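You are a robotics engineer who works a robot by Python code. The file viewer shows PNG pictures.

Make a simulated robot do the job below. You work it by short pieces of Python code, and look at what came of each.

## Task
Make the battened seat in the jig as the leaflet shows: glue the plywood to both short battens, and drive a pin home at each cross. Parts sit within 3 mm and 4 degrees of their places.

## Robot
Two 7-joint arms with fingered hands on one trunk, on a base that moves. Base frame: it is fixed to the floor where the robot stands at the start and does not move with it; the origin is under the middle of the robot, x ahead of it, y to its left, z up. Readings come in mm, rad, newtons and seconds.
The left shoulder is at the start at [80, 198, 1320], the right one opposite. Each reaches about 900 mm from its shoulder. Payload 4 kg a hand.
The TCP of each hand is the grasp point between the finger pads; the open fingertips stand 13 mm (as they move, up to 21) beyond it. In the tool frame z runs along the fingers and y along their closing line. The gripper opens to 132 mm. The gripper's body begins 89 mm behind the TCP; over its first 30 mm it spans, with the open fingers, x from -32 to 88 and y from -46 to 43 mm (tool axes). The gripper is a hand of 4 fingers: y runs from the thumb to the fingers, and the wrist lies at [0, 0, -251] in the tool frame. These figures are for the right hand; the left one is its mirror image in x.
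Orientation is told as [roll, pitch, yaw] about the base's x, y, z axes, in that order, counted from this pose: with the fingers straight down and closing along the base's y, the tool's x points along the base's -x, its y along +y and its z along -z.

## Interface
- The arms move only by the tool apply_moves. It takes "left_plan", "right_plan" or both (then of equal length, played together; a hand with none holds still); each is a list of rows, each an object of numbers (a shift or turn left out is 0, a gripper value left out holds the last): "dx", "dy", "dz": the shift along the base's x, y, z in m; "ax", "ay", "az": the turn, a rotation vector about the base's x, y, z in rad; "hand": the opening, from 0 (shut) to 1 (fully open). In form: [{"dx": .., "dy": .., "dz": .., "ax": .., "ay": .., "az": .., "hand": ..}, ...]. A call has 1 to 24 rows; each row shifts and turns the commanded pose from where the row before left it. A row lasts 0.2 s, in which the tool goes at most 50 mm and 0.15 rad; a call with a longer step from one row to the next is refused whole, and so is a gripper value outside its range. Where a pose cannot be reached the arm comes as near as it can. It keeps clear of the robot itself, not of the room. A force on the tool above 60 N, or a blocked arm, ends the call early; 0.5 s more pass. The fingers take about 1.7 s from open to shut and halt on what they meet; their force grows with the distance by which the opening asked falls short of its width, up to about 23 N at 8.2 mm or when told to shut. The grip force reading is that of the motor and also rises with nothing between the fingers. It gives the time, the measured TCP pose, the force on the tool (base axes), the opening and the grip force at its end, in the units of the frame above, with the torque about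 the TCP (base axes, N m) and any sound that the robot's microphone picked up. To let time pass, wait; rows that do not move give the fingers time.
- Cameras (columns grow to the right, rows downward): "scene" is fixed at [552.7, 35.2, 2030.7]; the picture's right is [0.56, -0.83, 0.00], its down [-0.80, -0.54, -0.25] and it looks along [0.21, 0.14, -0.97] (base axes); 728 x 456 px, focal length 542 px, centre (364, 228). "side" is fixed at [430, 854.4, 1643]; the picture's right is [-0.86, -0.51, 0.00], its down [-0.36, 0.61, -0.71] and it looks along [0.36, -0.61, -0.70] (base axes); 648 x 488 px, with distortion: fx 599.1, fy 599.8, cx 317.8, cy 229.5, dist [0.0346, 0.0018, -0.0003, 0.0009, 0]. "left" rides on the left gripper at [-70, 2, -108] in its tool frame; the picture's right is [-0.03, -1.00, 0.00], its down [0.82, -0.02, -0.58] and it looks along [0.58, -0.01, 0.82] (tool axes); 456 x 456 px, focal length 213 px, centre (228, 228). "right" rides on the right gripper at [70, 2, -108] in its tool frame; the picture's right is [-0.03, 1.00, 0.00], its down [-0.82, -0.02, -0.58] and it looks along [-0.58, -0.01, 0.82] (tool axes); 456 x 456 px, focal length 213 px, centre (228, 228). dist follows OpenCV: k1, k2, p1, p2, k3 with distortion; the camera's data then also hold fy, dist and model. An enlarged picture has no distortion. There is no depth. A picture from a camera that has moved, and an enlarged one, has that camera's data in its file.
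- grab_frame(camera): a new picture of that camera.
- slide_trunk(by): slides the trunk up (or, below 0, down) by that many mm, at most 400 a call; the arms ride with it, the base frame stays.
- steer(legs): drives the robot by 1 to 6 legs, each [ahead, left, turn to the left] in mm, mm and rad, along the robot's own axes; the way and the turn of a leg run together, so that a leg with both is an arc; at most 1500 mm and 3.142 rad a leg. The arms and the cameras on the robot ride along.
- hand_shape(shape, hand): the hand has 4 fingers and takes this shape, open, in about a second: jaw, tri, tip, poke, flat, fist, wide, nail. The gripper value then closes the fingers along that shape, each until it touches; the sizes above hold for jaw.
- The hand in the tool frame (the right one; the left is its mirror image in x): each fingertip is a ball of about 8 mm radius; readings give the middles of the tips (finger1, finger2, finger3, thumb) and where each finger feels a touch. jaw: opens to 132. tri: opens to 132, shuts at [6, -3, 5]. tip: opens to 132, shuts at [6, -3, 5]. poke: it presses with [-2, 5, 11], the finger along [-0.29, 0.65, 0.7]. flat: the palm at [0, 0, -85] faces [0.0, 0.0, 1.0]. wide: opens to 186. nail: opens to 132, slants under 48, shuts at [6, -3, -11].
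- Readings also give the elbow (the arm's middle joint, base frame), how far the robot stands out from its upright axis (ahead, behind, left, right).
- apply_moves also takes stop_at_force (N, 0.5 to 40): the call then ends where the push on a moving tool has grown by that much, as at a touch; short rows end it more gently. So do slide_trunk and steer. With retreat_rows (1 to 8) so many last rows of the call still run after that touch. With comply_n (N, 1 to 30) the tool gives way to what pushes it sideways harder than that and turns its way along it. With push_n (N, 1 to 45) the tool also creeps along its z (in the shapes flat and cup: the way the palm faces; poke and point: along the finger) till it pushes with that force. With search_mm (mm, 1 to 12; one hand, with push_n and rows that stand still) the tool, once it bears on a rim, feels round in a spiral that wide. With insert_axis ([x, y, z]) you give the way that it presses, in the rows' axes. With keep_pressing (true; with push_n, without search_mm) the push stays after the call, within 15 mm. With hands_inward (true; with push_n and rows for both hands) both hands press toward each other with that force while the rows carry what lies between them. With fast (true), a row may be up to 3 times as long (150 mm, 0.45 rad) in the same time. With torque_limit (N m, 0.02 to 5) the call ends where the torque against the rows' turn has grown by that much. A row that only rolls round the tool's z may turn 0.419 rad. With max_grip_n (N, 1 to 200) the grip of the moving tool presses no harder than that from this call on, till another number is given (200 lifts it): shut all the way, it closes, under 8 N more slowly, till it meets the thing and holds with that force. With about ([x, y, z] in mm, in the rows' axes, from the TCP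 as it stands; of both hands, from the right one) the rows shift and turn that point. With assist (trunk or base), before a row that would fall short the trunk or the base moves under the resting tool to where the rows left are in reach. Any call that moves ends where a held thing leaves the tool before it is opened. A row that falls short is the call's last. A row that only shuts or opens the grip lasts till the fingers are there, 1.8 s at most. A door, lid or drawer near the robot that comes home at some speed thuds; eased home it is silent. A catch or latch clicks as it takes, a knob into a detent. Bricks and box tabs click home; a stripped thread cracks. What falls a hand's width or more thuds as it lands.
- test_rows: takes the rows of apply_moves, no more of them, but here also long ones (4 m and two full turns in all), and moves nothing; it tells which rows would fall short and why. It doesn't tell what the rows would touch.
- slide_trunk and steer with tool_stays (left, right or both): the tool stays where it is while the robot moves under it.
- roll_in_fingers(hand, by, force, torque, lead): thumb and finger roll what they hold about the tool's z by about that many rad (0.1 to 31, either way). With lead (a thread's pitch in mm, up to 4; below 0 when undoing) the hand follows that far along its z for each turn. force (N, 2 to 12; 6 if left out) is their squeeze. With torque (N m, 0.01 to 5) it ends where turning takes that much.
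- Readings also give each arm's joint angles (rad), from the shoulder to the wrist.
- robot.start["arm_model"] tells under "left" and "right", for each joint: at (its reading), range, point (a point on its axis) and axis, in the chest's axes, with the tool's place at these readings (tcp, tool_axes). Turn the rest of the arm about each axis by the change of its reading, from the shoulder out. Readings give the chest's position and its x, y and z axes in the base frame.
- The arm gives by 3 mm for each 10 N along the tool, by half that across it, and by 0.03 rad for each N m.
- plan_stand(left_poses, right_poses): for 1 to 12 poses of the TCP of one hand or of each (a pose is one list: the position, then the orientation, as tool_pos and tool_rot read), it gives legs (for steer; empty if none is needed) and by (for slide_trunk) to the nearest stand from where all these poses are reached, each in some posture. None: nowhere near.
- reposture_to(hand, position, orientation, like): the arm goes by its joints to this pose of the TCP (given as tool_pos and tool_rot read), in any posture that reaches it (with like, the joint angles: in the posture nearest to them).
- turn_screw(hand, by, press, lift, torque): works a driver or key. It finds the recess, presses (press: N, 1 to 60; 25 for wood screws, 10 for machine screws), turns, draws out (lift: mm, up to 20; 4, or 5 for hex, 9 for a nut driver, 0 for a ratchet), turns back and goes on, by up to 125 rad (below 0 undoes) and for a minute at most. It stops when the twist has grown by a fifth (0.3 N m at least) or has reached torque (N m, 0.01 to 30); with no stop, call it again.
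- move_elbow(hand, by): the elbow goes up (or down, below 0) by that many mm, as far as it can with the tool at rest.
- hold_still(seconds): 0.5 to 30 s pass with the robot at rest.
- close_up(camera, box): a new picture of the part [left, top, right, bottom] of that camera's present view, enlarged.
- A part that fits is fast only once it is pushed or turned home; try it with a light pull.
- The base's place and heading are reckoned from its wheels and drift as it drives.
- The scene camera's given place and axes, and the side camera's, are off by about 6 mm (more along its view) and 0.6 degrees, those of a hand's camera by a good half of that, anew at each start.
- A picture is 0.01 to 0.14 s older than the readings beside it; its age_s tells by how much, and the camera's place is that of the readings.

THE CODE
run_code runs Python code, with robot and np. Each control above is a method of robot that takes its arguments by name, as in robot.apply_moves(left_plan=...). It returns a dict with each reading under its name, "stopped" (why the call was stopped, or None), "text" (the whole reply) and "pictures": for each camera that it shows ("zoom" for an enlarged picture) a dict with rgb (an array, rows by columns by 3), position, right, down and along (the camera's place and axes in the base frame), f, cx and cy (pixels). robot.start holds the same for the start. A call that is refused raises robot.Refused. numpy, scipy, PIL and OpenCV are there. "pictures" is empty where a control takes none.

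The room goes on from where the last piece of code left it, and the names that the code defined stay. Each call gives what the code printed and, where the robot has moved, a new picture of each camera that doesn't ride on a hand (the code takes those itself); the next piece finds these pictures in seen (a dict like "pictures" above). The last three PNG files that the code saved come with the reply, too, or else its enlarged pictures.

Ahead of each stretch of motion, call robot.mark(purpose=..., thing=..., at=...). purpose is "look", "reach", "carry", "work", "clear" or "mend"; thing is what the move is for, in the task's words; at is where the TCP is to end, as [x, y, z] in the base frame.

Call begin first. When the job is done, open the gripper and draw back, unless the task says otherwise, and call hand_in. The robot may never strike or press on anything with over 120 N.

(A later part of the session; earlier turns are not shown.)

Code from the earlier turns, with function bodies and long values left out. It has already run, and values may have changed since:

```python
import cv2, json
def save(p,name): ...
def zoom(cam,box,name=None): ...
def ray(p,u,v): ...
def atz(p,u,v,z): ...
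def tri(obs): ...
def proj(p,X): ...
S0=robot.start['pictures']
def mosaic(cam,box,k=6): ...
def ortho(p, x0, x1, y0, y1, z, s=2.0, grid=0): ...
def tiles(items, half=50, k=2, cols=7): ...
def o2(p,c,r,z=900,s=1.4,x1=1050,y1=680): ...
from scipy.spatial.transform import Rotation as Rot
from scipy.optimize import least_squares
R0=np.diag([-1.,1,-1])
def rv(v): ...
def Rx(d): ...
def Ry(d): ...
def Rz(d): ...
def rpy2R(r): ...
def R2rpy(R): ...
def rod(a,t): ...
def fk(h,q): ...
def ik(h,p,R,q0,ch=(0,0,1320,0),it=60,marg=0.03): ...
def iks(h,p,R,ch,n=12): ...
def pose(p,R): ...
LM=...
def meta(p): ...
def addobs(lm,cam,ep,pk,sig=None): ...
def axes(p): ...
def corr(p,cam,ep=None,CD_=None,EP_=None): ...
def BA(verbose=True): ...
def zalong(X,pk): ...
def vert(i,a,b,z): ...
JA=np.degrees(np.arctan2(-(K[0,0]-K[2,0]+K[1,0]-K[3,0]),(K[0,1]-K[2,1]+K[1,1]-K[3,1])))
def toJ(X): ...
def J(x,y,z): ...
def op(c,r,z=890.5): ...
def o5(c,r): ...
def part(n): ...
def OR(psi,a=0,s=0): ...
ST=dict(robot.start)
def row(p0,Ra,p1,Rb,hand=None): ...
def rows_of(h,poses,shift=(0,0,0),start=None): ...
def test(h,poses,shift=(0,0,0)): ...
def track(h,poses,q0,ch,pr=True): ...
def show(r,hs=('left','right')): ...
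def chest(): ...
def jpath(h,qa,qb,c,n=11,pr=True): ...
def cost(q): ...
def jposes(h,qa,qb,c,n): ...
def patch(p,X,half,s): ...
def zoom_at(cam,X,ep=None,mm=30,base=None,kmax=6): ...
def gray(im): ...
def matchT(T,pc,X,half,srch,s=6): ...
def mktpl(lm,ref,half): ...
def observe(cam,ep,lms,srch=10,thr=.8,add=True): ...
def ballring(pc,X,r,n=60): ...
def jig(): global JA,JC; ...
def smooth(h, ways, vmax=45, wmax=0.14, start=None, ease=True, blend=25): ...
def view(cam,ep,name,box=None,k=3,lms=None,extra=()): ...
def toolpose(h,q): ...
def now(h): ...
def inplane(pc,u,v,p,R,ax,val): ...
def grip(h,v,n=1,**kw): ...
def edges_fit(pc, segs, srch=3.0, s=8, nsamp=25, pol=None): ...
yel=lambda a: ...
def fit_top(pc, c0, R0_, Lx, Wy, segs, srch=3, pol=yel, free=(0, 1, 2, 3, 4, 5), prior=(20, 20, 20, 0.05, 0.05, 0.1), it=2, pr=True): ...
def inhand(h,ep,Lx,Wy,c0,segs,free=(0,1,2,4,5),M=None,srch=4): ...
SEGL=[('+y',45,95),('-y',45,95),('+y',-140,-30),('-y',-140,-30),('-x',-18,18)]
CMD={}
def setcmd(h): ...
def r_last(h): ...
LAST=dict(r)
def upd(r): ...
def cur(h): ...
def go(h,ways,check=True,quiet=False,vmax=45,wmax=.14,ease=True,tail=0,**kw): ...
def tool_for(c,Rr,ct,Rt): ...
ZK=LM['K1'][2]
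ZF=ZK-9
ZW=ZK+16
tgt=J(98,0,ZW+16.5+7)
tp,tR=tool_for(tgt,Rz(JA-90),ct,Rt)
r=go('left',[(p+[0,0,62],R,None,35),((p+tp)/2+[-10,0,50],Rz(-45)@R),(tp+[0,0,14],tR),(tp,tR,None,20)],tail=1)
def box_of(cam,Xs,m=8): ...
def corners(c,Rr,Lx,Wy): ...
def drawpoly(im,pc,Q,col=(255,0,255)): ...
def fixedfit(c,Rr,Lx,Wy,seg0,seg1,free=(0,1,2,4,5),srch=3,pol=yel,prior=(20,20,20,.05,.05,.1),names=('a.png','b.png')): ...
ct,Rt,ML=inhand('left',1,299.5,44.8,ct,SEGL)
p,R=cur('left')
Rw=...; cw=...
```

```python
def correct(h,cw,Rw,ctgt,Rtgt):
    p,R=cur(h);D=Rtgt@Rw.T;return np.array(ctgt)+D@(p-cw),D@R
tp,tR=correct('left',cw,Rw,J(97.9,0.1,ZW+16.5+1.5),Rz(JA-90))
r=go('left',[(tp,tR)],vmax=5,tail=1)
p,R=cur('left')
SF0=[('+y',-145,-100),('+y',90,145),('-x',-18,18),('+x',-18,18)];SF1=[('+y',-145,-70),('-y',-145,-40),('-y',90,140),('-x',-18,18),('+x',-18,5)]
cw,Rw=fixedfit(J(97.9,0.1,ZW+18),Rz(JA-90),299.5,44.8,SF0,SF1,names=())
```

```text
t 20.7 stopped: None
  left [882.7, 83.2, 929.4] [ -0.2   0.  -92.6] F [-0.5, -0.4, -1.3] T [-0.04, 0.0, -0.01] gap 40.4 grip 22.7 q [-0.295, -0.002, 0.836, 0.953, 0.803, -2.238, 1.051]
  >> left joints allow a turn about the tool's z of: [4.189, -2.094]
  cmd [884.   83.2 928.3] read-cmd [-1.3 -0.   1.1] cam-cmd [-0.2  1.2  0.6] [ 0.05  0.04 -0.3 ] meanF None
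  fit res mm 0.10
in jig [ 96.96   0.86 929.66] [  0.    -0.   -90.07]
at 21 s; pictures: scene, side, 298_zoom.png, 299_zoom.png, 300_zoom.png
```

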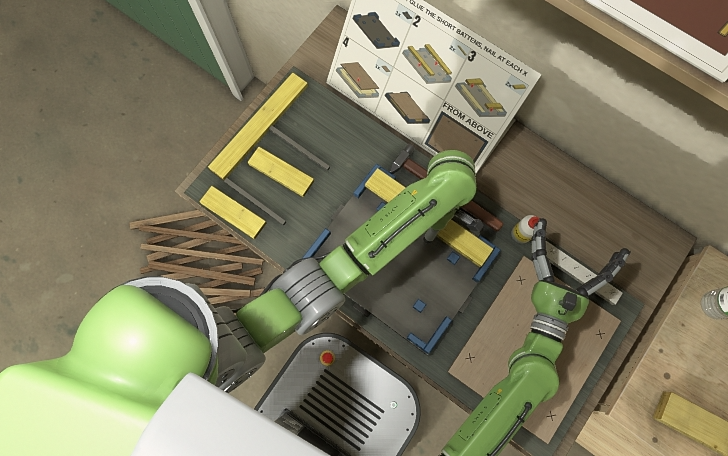

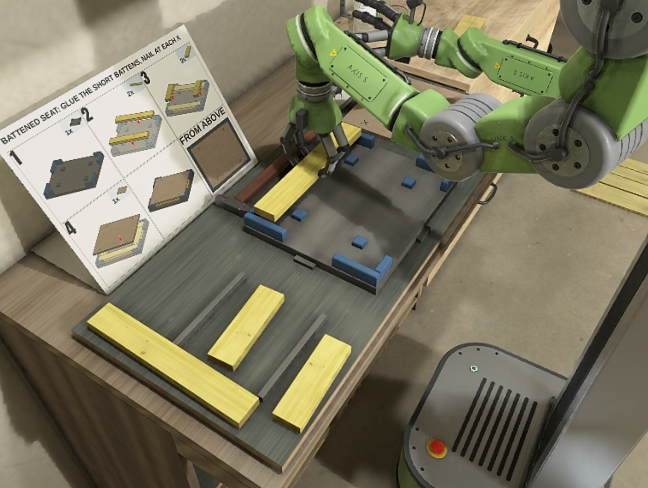

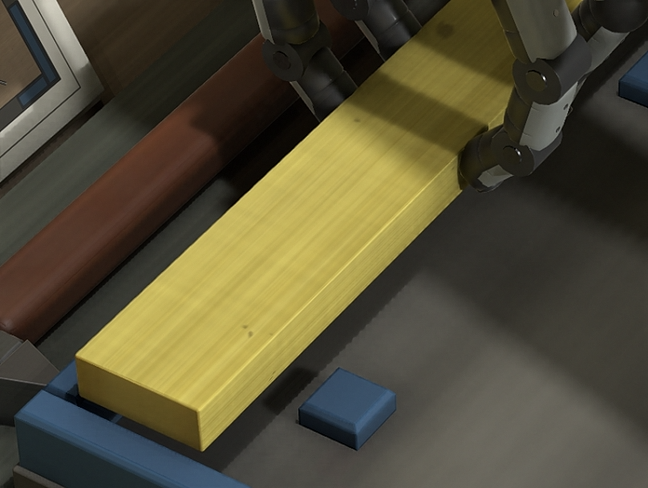

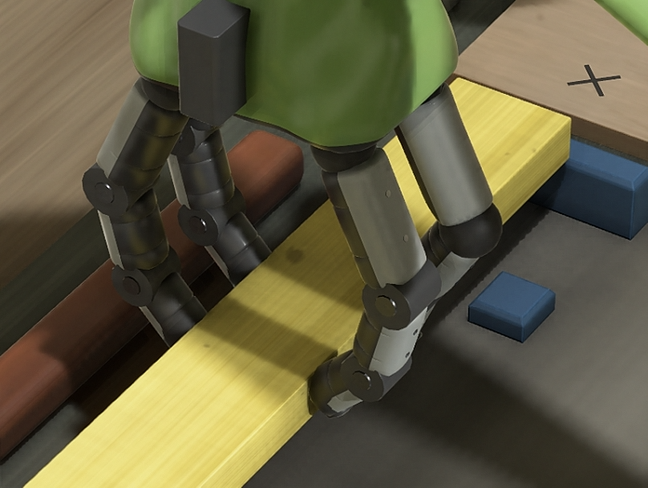

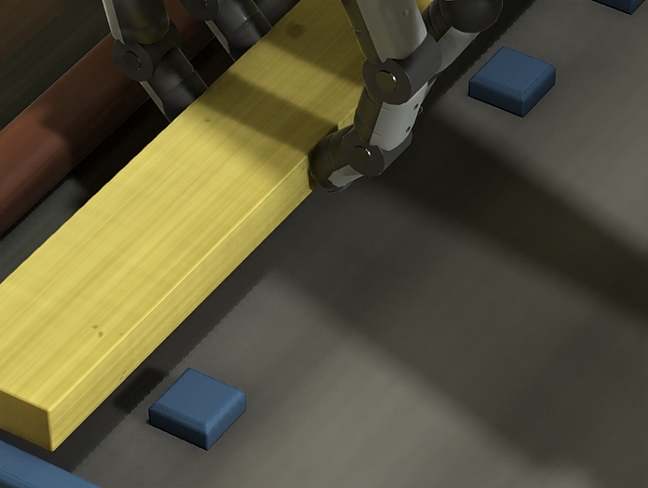

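```python
tp,tR=correct('left',cw,Rw,J(97.8,0.3,ZW+16.5-2),Rz(JA-90))
r=go('left',[(tp,tR),(tp-[0,0,25],tR)],vmax=4,stop_at_force=6)
p,R=cur('left')
cw,Rw=fixedfit(J(97.8,0.3,(p+R@ct)[2]),Rz(JA-90),299.5,44.8,[('+y',-105,-95),('+y',90,105)],[('+y',-105,-70),('-y',-135,-40),('-y',100,140),('+x',-18,5)],names=('a.png','b.png'))
print(ZF+16.5)
```

```text
t 22.8 stopped: None
  left [884.4, 82.2, 903.4] [  0.1  -0.1 -92.5] F [0.3, 0.5, 3.7] T [-0.06, 0.03, -0.01] gap 40.4 grip 22.5 q [-0.293, 0.026, 0.759, 0.939, 0.738, -2.133, 0.988]
  >> left joints allow a turn about the tool's z of: [4.014, -2.094]
  cmd [884.8  82.6 899.9] read-cmd [-0.4 -0.4  3.5] cam-cmd [0.6 0.1 3.8] [ 0.01 -0.11 -0.35] meanF None
  fit res mm 0.01
in jig [ 97.87   1.11 904.51] [  0.    -0.01 -90.01]
903.3289229966325
at 23 s; pictures: scene, side, a.png, b.png
```

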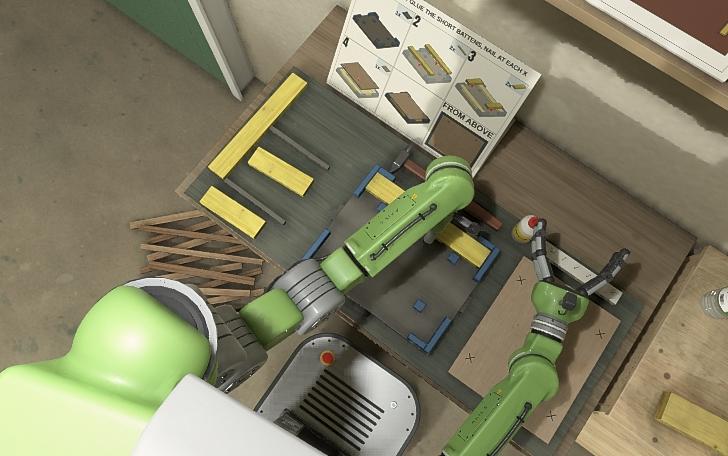

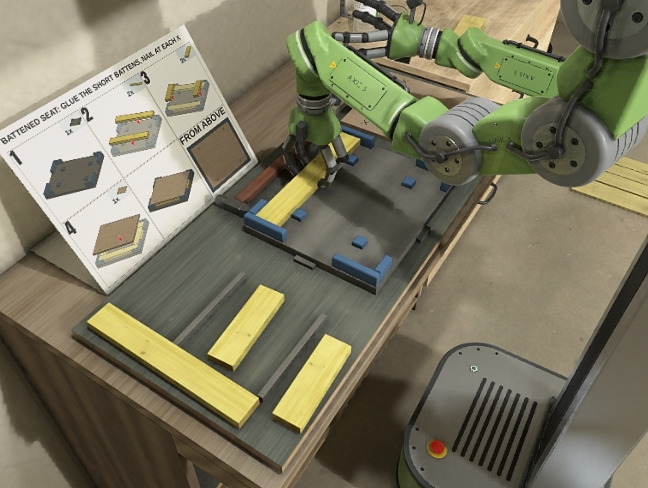

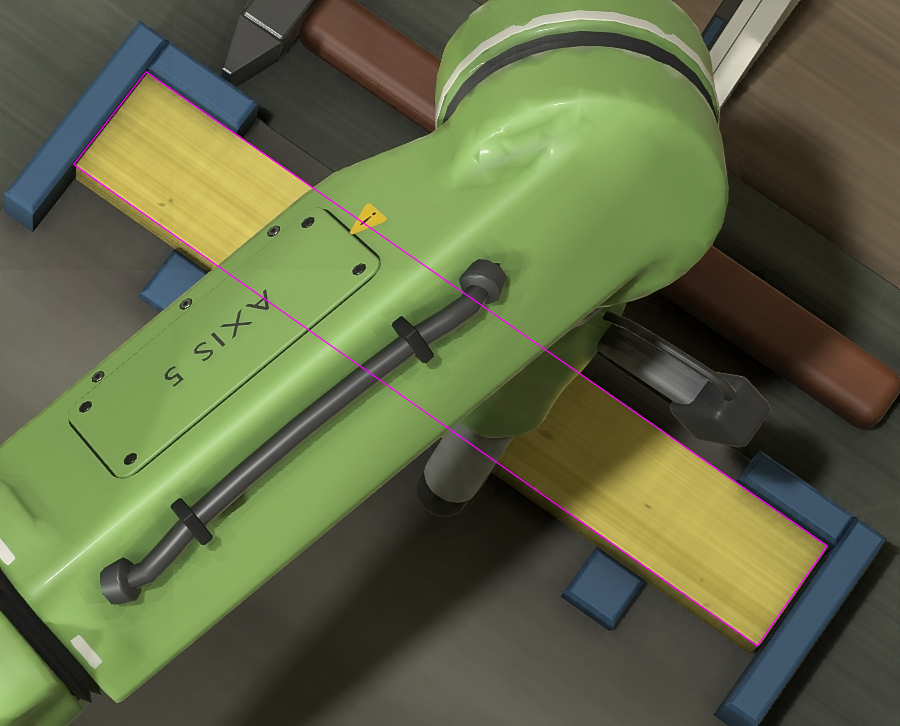

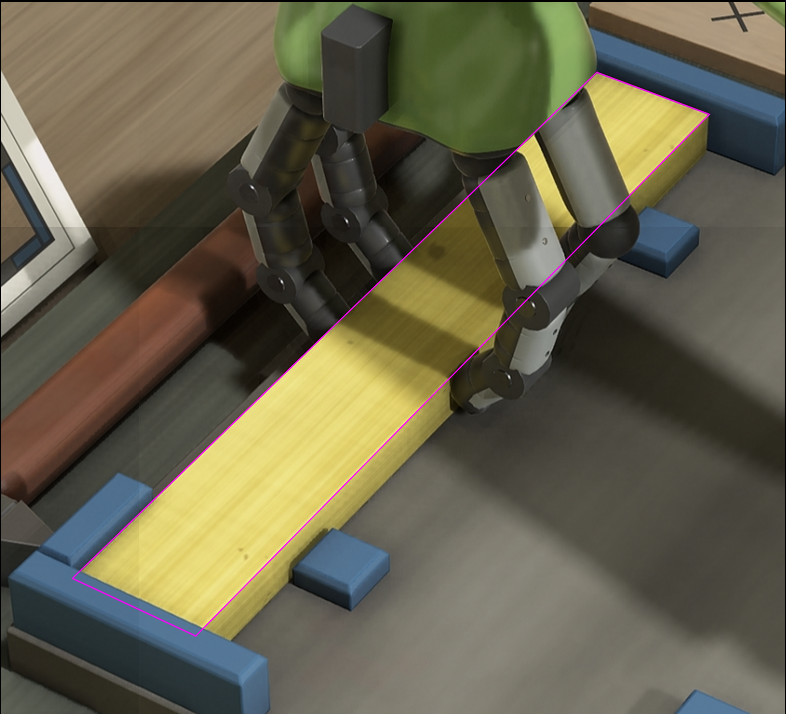

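```python
print(r['text'].split('\n')[0:3],[l for l in r['text'].split('\n') if 'stop' in l])
ZB=904.5; ZF=ZB-16.5
p,R=cur('left')
robot.mark(purpose='clear',thing='long batten',at=(p+[0,0,50]).tolist())
r=grip('left',0.425)
cA,aA,_,_=part('A');u=Rz(aA)@[1,0,0]
print(LM['S1'],cA,aA)
sx=LM['S1'][0]-5
gA=cA+u*(sx+1.3-cA[0]);gA[2]=885.3
robot.mark(purpose='reach',thing='long batten',at=gA.tolist())
r=go('left',[(p+[0,0,50],R,None,35),((p+gA)/2+[-20,0,70],Rz(45)@R),(gA+[0,0,45],OR(aA)),(gA+[0,0,20],OR(aA),None,25)],tail=1)
ML=view('left',1,'a.png')
```

```text
['t: 22.8', 'left_tool_pos: [884.4, 82.2, 903.4]', 'left_tool_rot: [0.002, -0.002, -1.614]'] []
t 24.8 stopped: None
  left [884.8, 81.9, 903.5] [ -0.1  -0.1 -92.5] F [0.5, -0.8, 0.1] T [-0.03, 0.01, -0.02] gap 55.8 grip 0.0 q [-0.295, 0.028, 0.761, 0.935, 0.74, -2.138, 0.99]
  >> left joints allow a turn about the tool's z of: [4.014, -2.094]
  tips [[-17.1, 35.1, 4.7], [18.2, 34.9, 5.0], [18.0, -35.8, 4.5], [-19.2, -36.1, 4.9]] []
[876.10614961 512.96695434 881.82225445] [861.4977583  538.62331624 886.99247311] -3.4972242671685554
t 28.9 stopped: None
  left [873.7, 539.6, 905.6] [ 0.2  0.3 -3.7] F [0.2, 0.3, 0.1] T [0.0, 0.0, -0.02] gap 56.4 grip 0.1 q [0.648, 0.403, 0.614, 0.564, 0.62, -1.929, 1.485]
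  >> left joints allow a turn about the tool's z of: [4.538, -1.571]
  cmd [872.4 538.  905.3] read-cmd [1.3 1.6 0.3] cam-cmd [0.2 1.1 0.1] [ 0.12  0.45 -0.19] meanF None
at 29 s; pictures: scene, side, a.png
```

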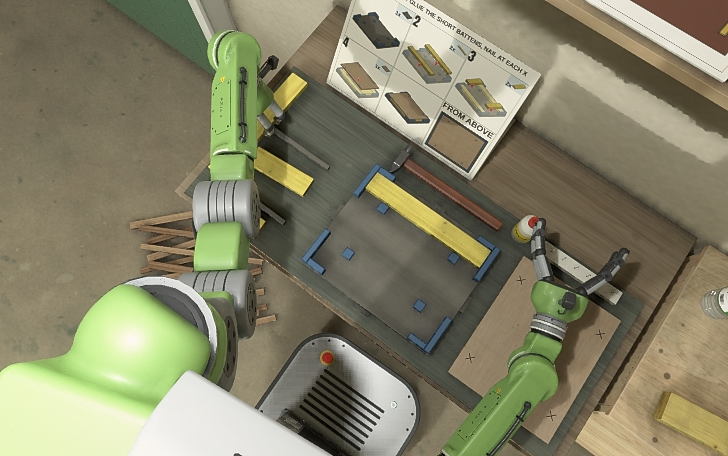

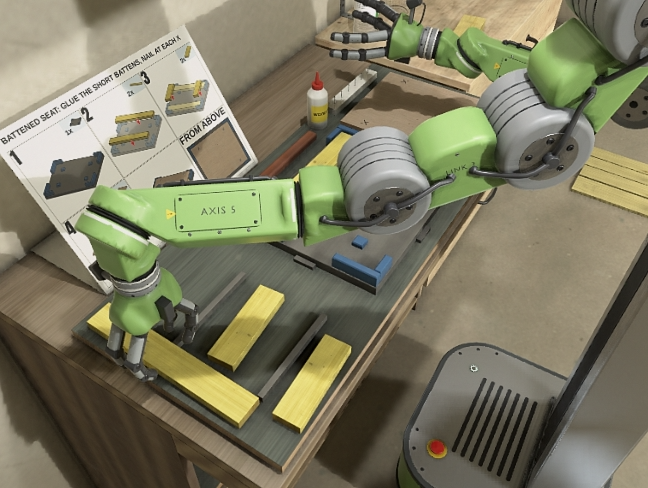

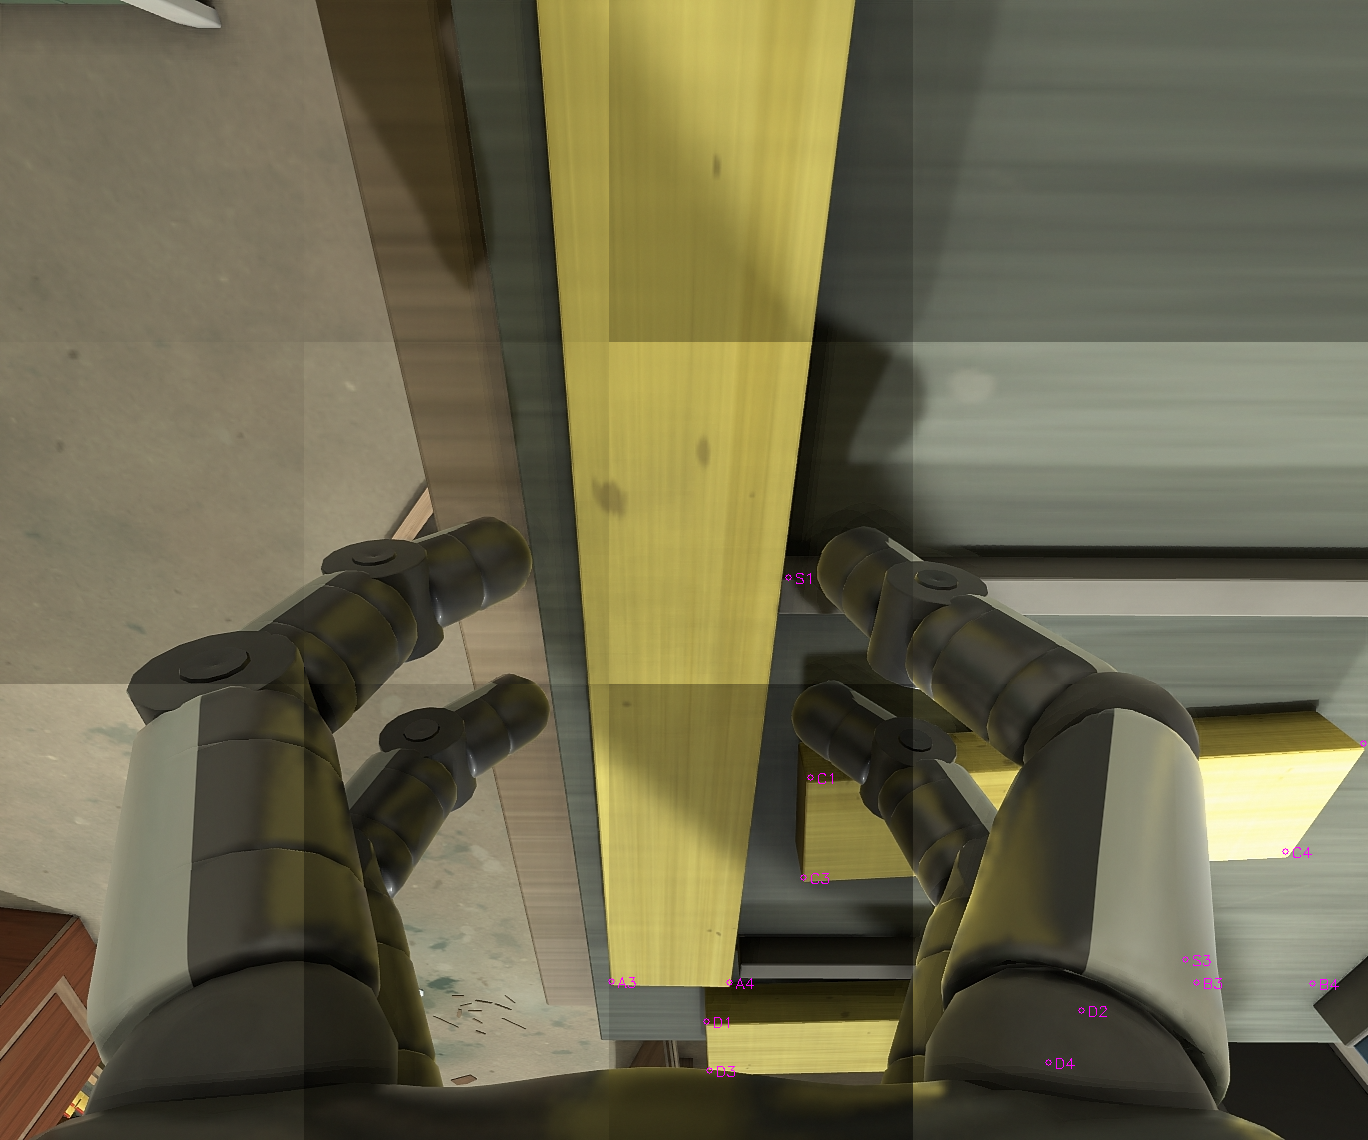

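```python
r=go('left',[(gA+[-0.5,-0.5,0],OR(aA))],vmax=5,stop_at_force=4)
assert not r['stopped']
r=grip('left',0.0)
ct,Rt,ML=inhand('left',1,299.5,44.8,np.array([11,0.7,-1]),SEGL)
assert len([t for t in r['left_touch'] if t is not None])==4
tgt=J(-97.8,1.5,ZW+16.5+5);tp,tR=tool_for(tgt,Rz(JA-90),ct,Rt)
p,R=cur('left')
robot.mark(purpose='carry',thing='long batten',at=(tp-[0,0,29]).tolist())
r=go('left',[(p+[0,0,62],R,None,35),((p+tp)/2+[10,0,50],Rz(-45)@R),(tp+[0,0,16],tR),(tp,tR,None,20)],tail=1)
p,R=cur('left');print(toJ(p+R@ct))
```

```text
t 30.4 stopped: None
  left [872.5, 538.1, 885.9] [ 0.1  0.3 -3.7] F [-0.4, -0.8, -0.4] T [-0.02, -0.01, -0.02] gap 56.4 grip 0.0 q [0.646, 0.421, 0.559, 0.552, 0.585, -1.859, 1.452]
  >> left joints allow a turn about the tool's z of: [4.538, -1.571]
  cmd [871.9 537.5 885.3] read-cmd [0.6 0.6 0.6] cam-cmd [ 1.2  1.1 -0.3] [ 0.13  0.29 -0.02] meanF None
t 31.6 stopped: None
  left [872.6, 538.2, 885.7] [ 0.1  0.3 -3.7] F [-0.3, 0.5, -0.2] T [-0.02, -0.01, 0.01] gap 39.8 grip 22.8 q [0.646, 0.421, 0.559, 0.552, 0.585, -1.859, 1.452]
  >> left joints allow a turn about the tool's z of: [4.538, -1.571]
  tips [[-17.9, 27.0, 4.9], [18.1, 27.4, 5.1], [18.5, -26.6, 5.3], [-18.2, -27.1, 5.1]] [('left_touch', [[-17.7, 22.8, 5.1], [17.8, 22.8, 4.8], [17.8, -21.8, 5.0], [-17.0, -20.8, 4.9]])]
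  fit res mm 0.00
in tool [11.75  0.56 -2.19] [ 0.   -0.33  0.32] world [861.5 540.  887. ] [ 0.12 -0.07 -3.21]
t 35.8 stopped: None
  left [686.7, 94.1, 930.8] [  0.2   0.5 -92.6] F [-0.2, 0.0, -0.4] T [-0.02, 0.01, 0.04] gap 39.7 grip 23.5 q [-0.482, -0.85, 1.194, 1.454, 0.803, -2.257, 1.246]
  >> left joints allow a turn about the tool's z of: [4.712, -1.92]
  cmd [687.8  92.4 931.1] read-cmd [-1.1  1.7 -0.3] cam-cmd [ 0.2  2.4 -1. ] [ 0.12 -0.15 -0.03] meanF None
[-97.8        1.5      933.328923]
at 36 s; pictures: scene, side, 342_zoom.png, 343_zoom.png, 344_zoom.png
```

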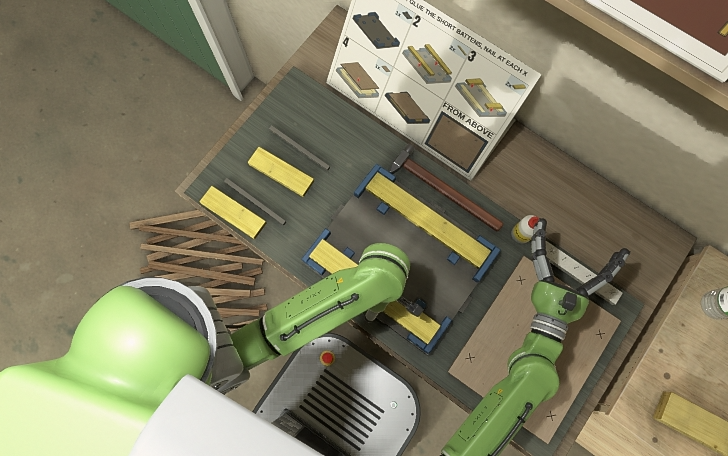

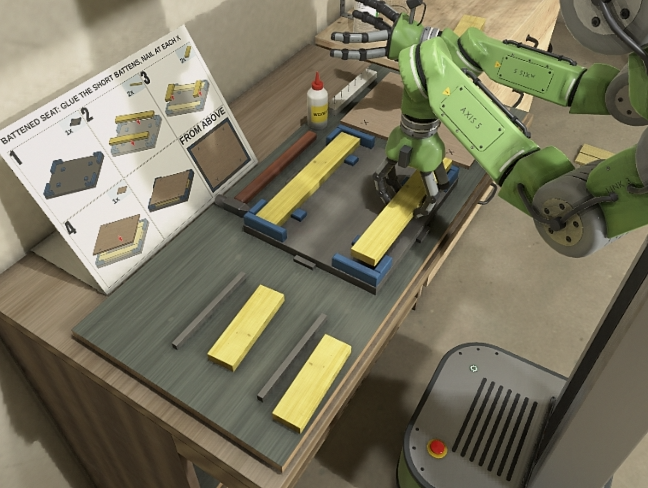

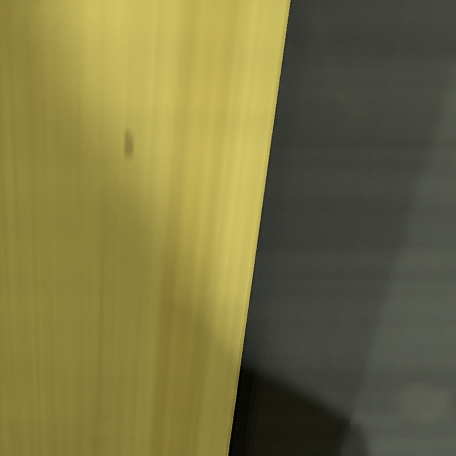

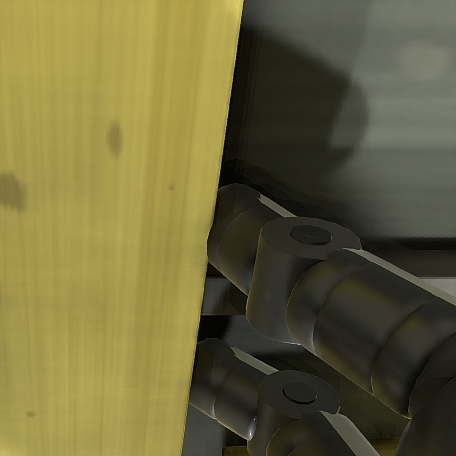

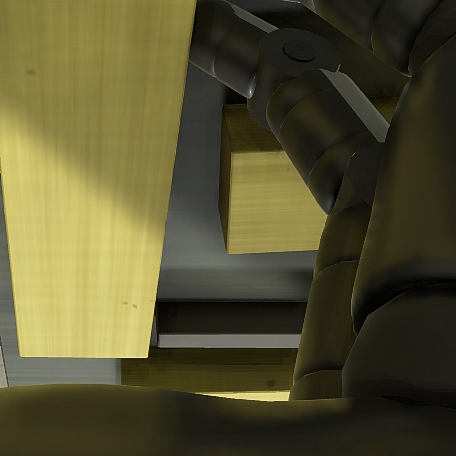

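```python
cw,Rw=fixedfit(p+R@ct,R@Rt,299.5,44.8,[('+y',-145,-85),('+y',110,145),('-x',-18,18),('+x',-18,18)],[('+y',-145,-60),('-y',-145,-40),('-x',-18,18)])
```

```text
fit res mm 0.08
in jig [-99.16  -0.24 933.11] [  0.    -0.13 -90.05]
at 36 s; pictures: a.png, b.png
```

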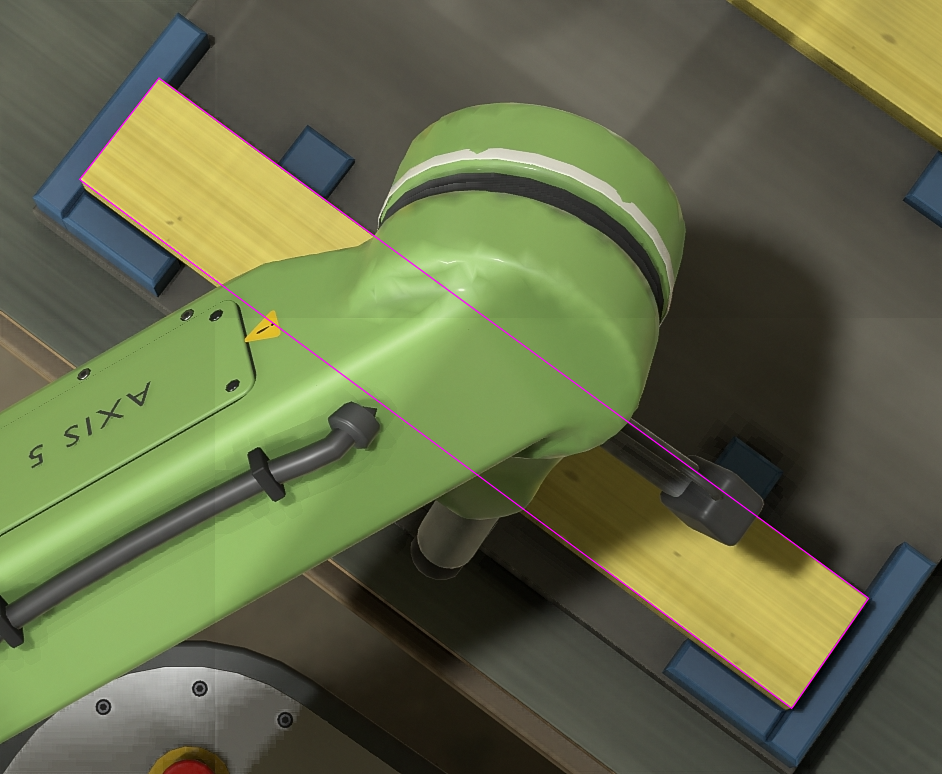

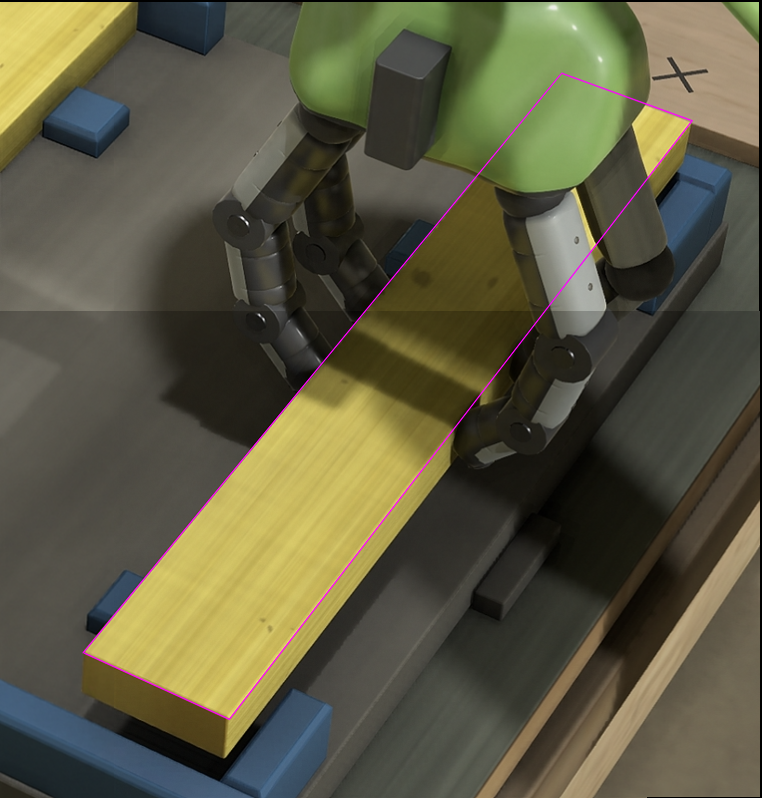

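```python
tp,tR=correct('left',cw,Rw,J(-97.7,0.3,ZW+16.5+1),Rz(JA-90))
r=go('left',[(tp,tR),(tp-[0,0,(ZW+17.5-ZB)+2],tR)],vmax=4,stop_at_force=6,tail=2)
cw,Rw=fixedfit(J(-97.7,0.3,ZB),Rz(JA-90),299.5,44.8,[('+y',-140,-110),('+y',120,140),('+y',-75,-65)],[('+y',-125,-60),('-y',-100,-40)],names=('a.png','b.png'),free=(1,2,4,5))
```

```text
t 38.2 stopped: None
  left [688.3, 92.9, 902.8] [  0.2   0.5 -92.6] F [-0.6, -0.7, 3.4] T [-0.03, 0.05, -0.01] gap 39.7 grip 23.3 q [-0.476, -0.803, 1.108, 1.428, 0.738, -2.15, 1.176]
  >> left joints allow a turn about the tool's z of: [4.363, -1.92]
  cmd [689.3  92.9 900.4] read-cmd [-1.   0.   2.4] cam-cmd [0.1 1.8 1.9] [-0.14 -0.22 -0.14] meanF [-0.26, -0.16, 3.92]
  fit res mm 0.01
in jig [-97.34   0.3  903.01] [  0.     0.58 -89.95]
at 38 s; pictures: scene, side, a.png, b.png
```

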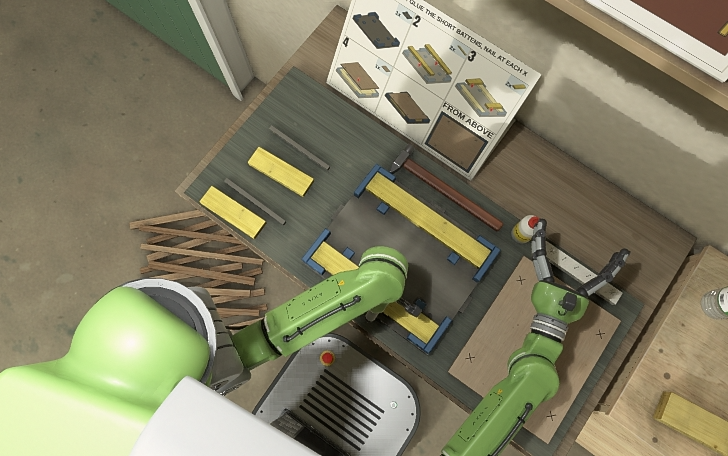

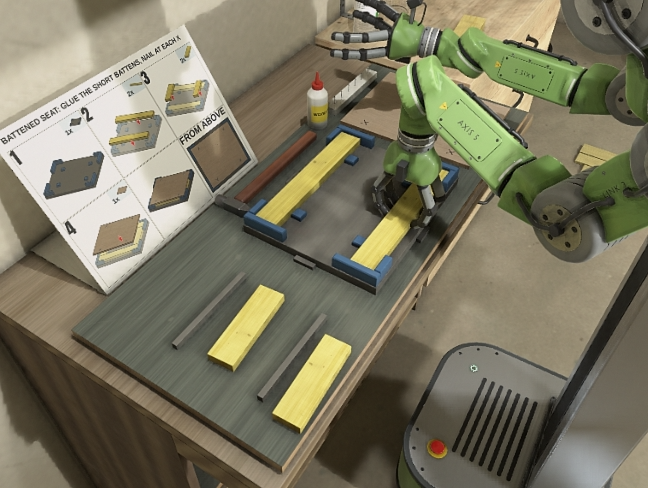

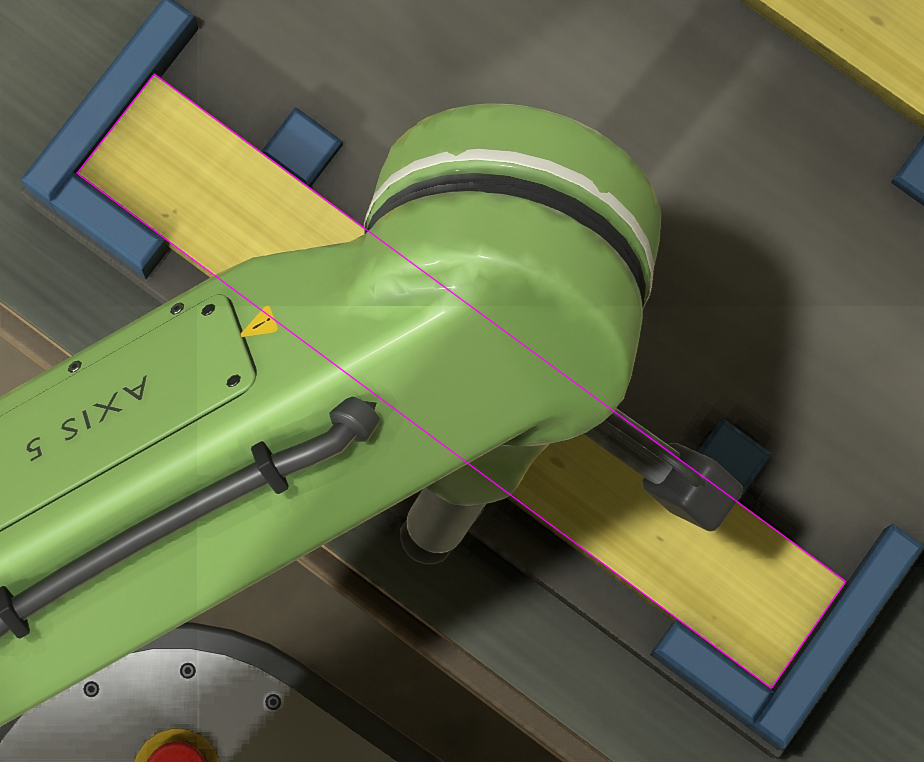

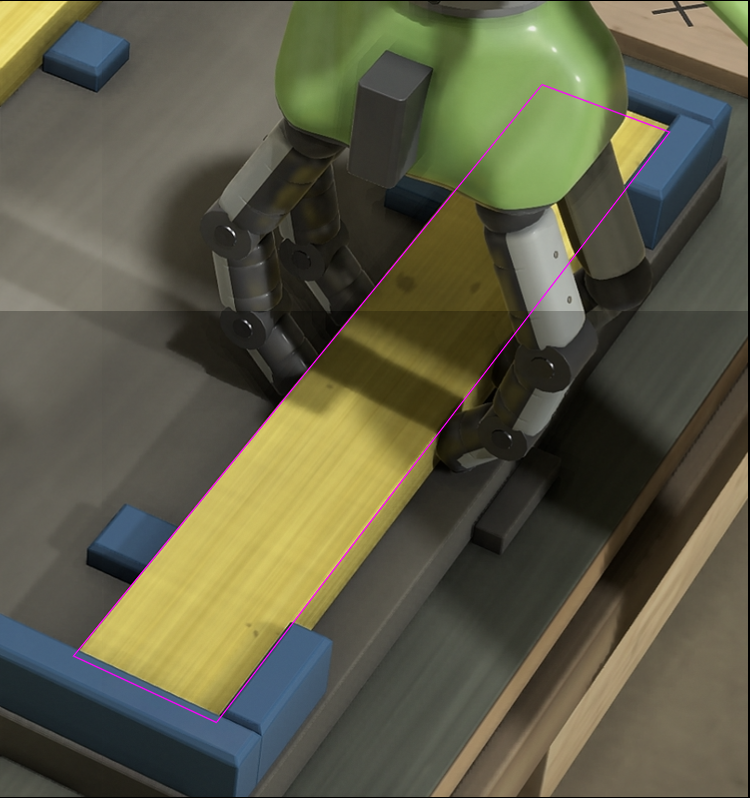

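```python
p,R=cur('left')
robot.mark(purpose='clear',thing='long batten',at=(p+[0,0,50]).tolist())
r=grip('left',0.425)
cC,aC,_,_=part('C');gC=np.array([cC[0],cC[1],885.0])
robot.mark(purpose='reach',thing='short batten',at=gC.tolist())
r=go('left',[(p+[0,0,55],R,None,35),(gC+[-10,-40,60],OR(aC-90)),(gC+[0,0,35],OR(aC-90)),(gC+[0,0,20],OR(aC-90),None,25)],tail=1)
SEGS=[('+y',45,70),('-y',45,70),('+y',-70,-35),('-y',-70,-35),('-x',-18,18),('+x',-18,18)]
ct,Rt,ML=inhand('left',1,148.7,44.8,np.array([0,0,18.5]),SEGS)
save(cv2.resize(ML['rgb'],None,fx=.6,fy=.6),'a.png')
```

```text
t 39.9 stopped: None
  left [688.1, 93.0, 902.5] [  0.2   0.5 -92.6] F [0.5, -0.2, 0.5] T [0.04, -0.01, -0.02] gap 55.2 grip 0.1 q [-0.478, -0.803, 1.108, 1.428, 0.737, -2.152, 1.178]
  >> left joints allow a turn about the tool's z of: [4.363, -1.92]
  tips [[-17.9, 36.4, 5.0], [18.3, 36.9, 5.3], [17.8, -36.2, 4.9], [-19.5, -35.7, 5.4]] []
t 43.2 stopped: None
  left [797.7, 431.3, 905.3] [  0.    0.  -87.4] F [0.1, -0.6, 0.1] T [0.0, -0.02, 0.03] gap 55.2 grip 0.0 q [0.55, -0.18, 0.859, 1.096, 0.787, -2.217, 0.283]
  >> left joints allow a turn about the tool's z of: [3.316, -2.793]
  cmd [798.4 429.3 905. ] read-cmd [-0.7  2.   0.3] cam-cmd [-0.1  1.9 -1.1] [ 0.08 -0.11 -0.14] meanF None
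  fit res mm 0.00
in tool [ 0.31  2.51 17.34] [0.   0.25 0.26] world [800.8 431.6 886.5] [  0.34   0.17 -87.11]
at 43 s; pictures: scene, side, a.png
```

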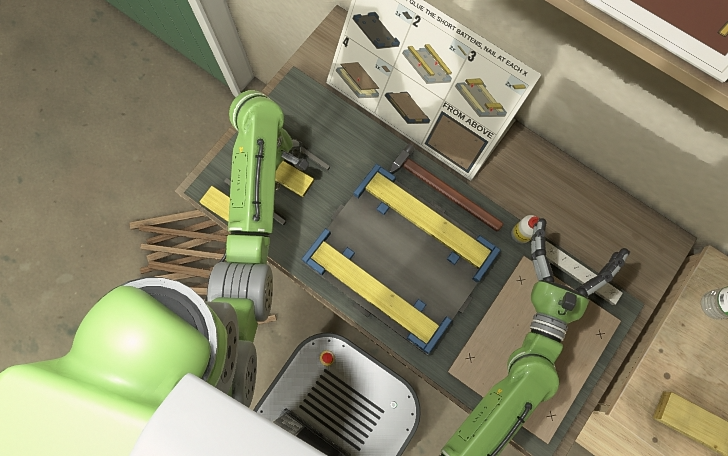

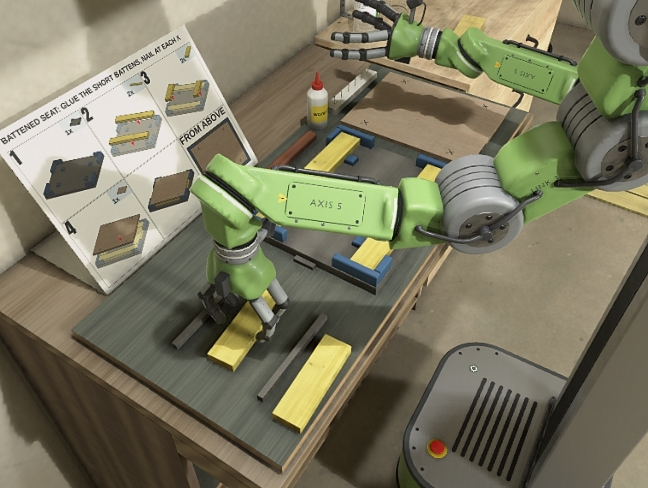

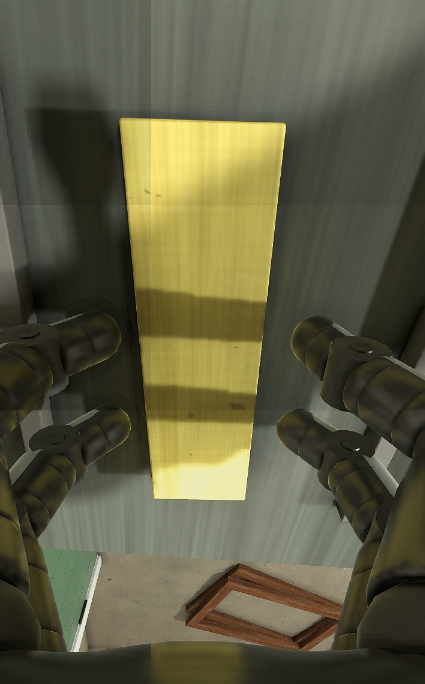

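```python
M=corr(mosaic('scene',box_of('scene',corners(J(0,0,ZB),Rz(JA),250,310),6)),'scene')
LB={}
for s in(1,-1):
    c_,R_=fit_top(M,J(s*97.6,0.5,ZB),Rz(JA-90),299.5,44.8,[('+y',-105,105),('-y',-70,70)],free=(1,5),srch=2)
    LB[s]=toJ(c_);print(toJ(c_).round(2),np.degrees(Rot.from_matrix(Rz(JA-90).T@R_).as_rotvec()).round(2))
p,R=cur('left')
r=go('left',[(p+R@[0,1.8,19.5],R)],vmax=5,stop_at_force=4)
assert not r['stopped']
r=grip('left',0.0)
ct,Rt,ML=inhand('left',1,148.7,44.8,np.array([0,0.7,-2]),SEGS)
xm=(LB[1][0]+LB[-1][0])/2
tgt=J(xm+1,-127.6+0.5,ZW+16.5+5);tp,tR=tool_for(tgt,Rz(JA),ct,Rt)
p,R=cur('left')
robot.mark(purpose='carry',thing='short batten',at=(tp-[0,0,29]).tolist())
r=go('left',[(p+[0,0,65],R,None,35),((p+tp)/2+[0,0,50],Rz(42)@R),(tp+[0,0,18],tR),(tp,tR,None,20)],tail=1)
p,R=cur('left');print(toJ(p+R@ct))
save(cv2.resize(robot.grab_frame(camera='left')['pictures']['left']['rgb'],None,fx=2,fy=2),'a.png')
```

```text
fit res mm 0.02
[ 98.02   0.5  904.5 ] [0.   0.   0.07]
  fit res mm 0.13
[-97.32   0.5  904.5 ] [0.   0.   0.06]
t 45.1 stopped: None
  left [799.9, 431.0, 885.0] [  0.    0.  -87.4] F [-0.7, -0.1, -0.3] T [0.0, 0.0, 0.03] gap 55.2 grip 0.1 q [0.548, -0.155, 0.803, 1.08, 0.74, -2.142, 0.237]
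  >> left joints allow a turn about the tool's z of: [3.316, -2.793]
  cmd [800.2 429.4 885.5] read-cmd [-0.3  1.6 -0.5] cam-cmd [-0.1  3.  -0.3] [ 0.04 -0.06 -0.24] meanF None
t 46.5 stopped: None
  left [800.3, 430.8, 885.2] [  0.    0.  -87.4] F [-0.1, 0.5, 0.4] T [-0.06, 0.02, 0.0] gap 39.4 grip 22.9 q [0.546, -0.155, 0.803, 1.08, 0.742, -2.142, 0.239]
  >> left joints allow a turn about the tool's z of: [3.316, -2.793]
  tips [[-18.1, 28.1, 5.0], [18.0, 28.3, 5.1], [18.4, -26.2, 5.1], [-18.6, -26.7, 5.1]] [('left_touch', [[-18.0, 24.0, 5.5], [18.4, 22.7, 4.3], [18.2, -22.3, 4.5], [-17.6, -21.2, 5.2]])]
  fit res mm 0.00
in tool [ 0.37  1.49 -2.71] [-0.    0.34  0.48] world [801.9 432.7 888.1] [  0.32   0.26 -87.  ]
t 50.7 stopped: None
  left [783.1, -28.9, 931.2] [ 0.3 -0.2 -3.2] F [-0.2, 0.0, -1.0] T [-0.01, -0.01, 0.01] gap 39.3 grip 23.7 q [-0.634, -0.323, 1.319, 0.679, 0.688, -2.061, 2.845]
  >> left joints allow a turn about the tool's z of: [6.109, -0.175]
  cmd [783.3 -29.8 930.6] read-cmd [-0.2  0.9  0.6] cam-cmd [-0.2  0.6  0.3] [ 0.28  0.03 -0.35] meanF None
[   1.35173702 -127.1         933.328923  ]
at 51 s; pictures: scene, side, a.png
```

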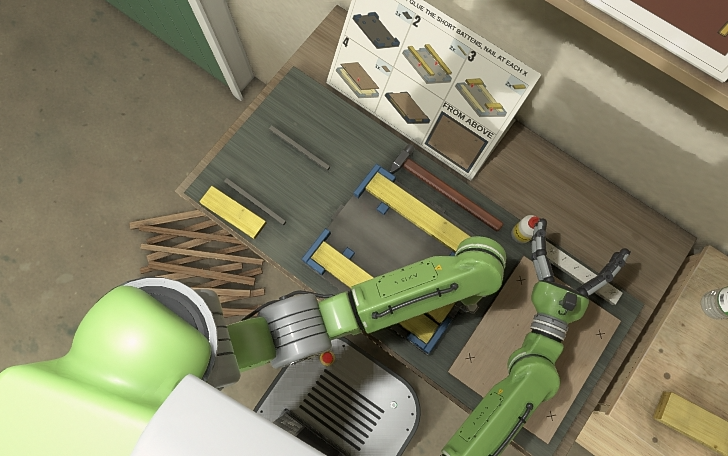

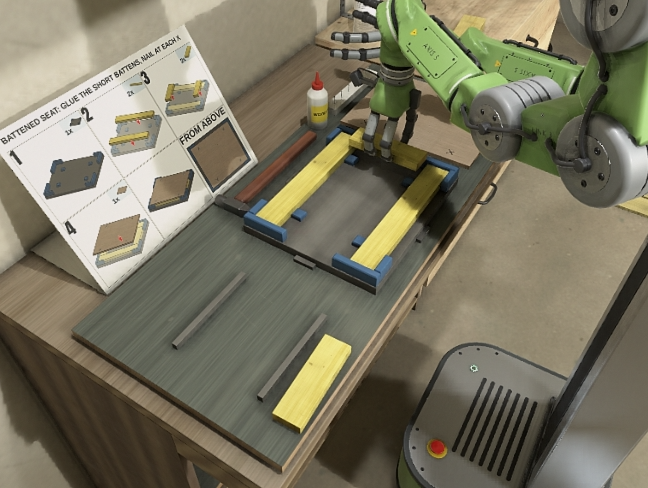

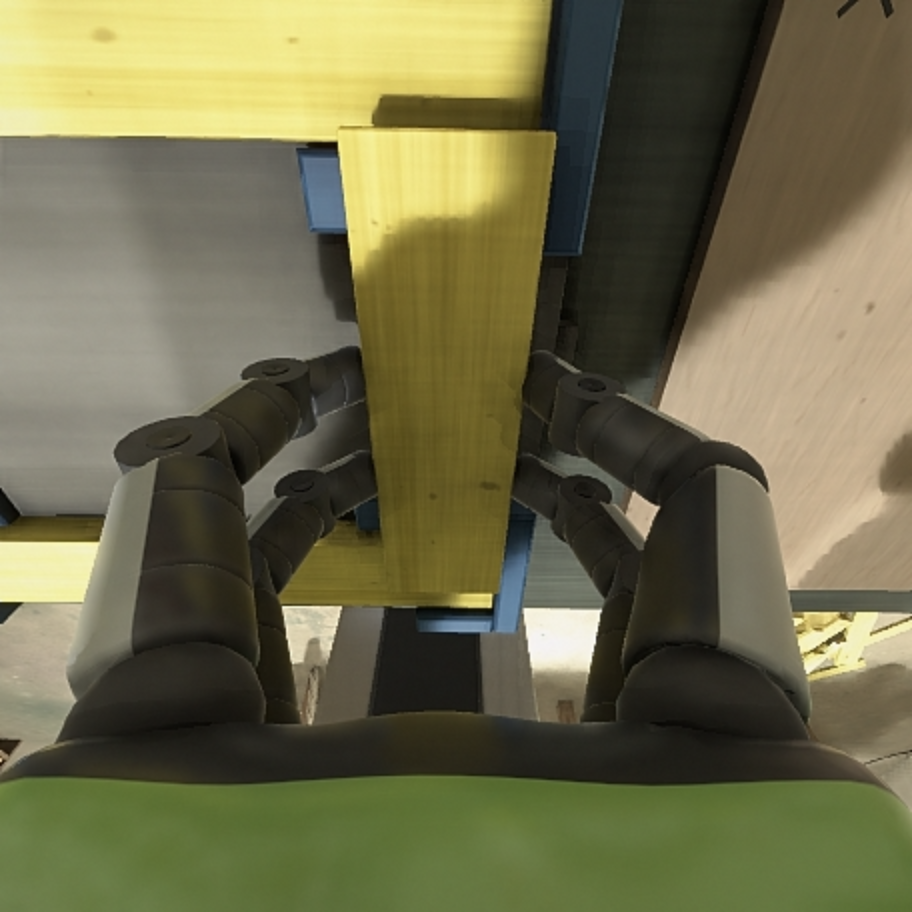

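```python
def edge_off(pc,A,B,n,srch=4,pol=yel):
    (ts,of,g),=edges_fit(pc,[(np.array(A),np.array(B),np.array(n))],srch,s=16,pol=pol);k=np.polyfit(ts,of,1)
    return round(float(np.median(of)),2),round(float(np.degrees(k[0]/np.linalg.norm(np.array(B)-A))),2),round(float(np.std(of-np.polyval(k,ts))),2)
blue=lambda a:a[...,2]-0.5*(a[...,0]+a[...,1])
ex,ey=Rz(JA)@[1,0,0],Rz(JA)@[0,1,0]
ML=mosaic('left',[60,0,360,380],k=3)
ct,Rt,_=inhand('left',1,148.7,44.8,ct,[('+y',45,70),('-y',45,70),('+y',-70,-35),('-y',-70,-35),('+x',-18,18)],M=ML,free=(0,1,5,2))
pp,RR=toolpose('left',ML);pc=corr(ML,'left',1);cS=pp+RR@ct;print('short',toJ(cS).round(2),np.degrees(Rot.from_matrix(Rz(JA).T@RR@Rt).as_rotvec()).round(2))
print('far long inner edge',edge_off(pc,J(75.6,-80,ZB),J(75.6,-20,ZB),-ex))
print('far long end',edge_off(pc,J(90,-148.7,ZB),J(110,-148.7,ZB),-ey))
print('wall outer',edge_off(pc,J(60,-162.7,ZW-2),J(110,-162.7,ZW-2),-ey,pol=blue))
print('block inner',edge_off(pc,J(56,-82.7,ZF),J(70,-82.7,ZF),ey,pol=blue))
M1=corr(mosaic('side',[335,115,435,185]),'side')
p,R=cur('left')
c_,R_=fit_top(M1,p+R@ct,R@Rt,148.7,44.8,[('-y',45,70),('-y',-70,-50),('+x',-18,18),('-x',-18,18)],free=(0,1,5));print(toJ(c_))
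im=M1['rgb'].copy();drawpoly(im,M1,corners(c_,R_,148.7,44.8));save(im,'b.png')
im=ML['rgb'].copy()
for s in(1,-1): drawpoly(im,pc,corners(J(LB[s][0],.7,ZB),Rz(JA-90),299.5,44.8))
drawpoly(im,pc,corners(cS,RR@Rt,148.7,44.8),(0,255,255));save(im,'a.png')
```

```text
fit res mm 0.01
in tool [ 0.17  1.55 -2.39] [ 0.   -0.    0.59] world [783.  -27.6 933.3] [ 0.27 -0.31 -2.47]
short [   1.35 -126.42  933.3 ] [ 0.27 -0.3  -0.23]
far long inner edge (1.38, -5.57, 1.53)
far long end (1.38, -20.24, 1.44)
wall outer (1.94, -2.95, 1.41)
block inner (1.0, -0.07, 0.02)
  fit res mm 0.08
[   2.61368471 -125.29691309  933.02265707]
at 51 s; pictures: b.png, a.png
```

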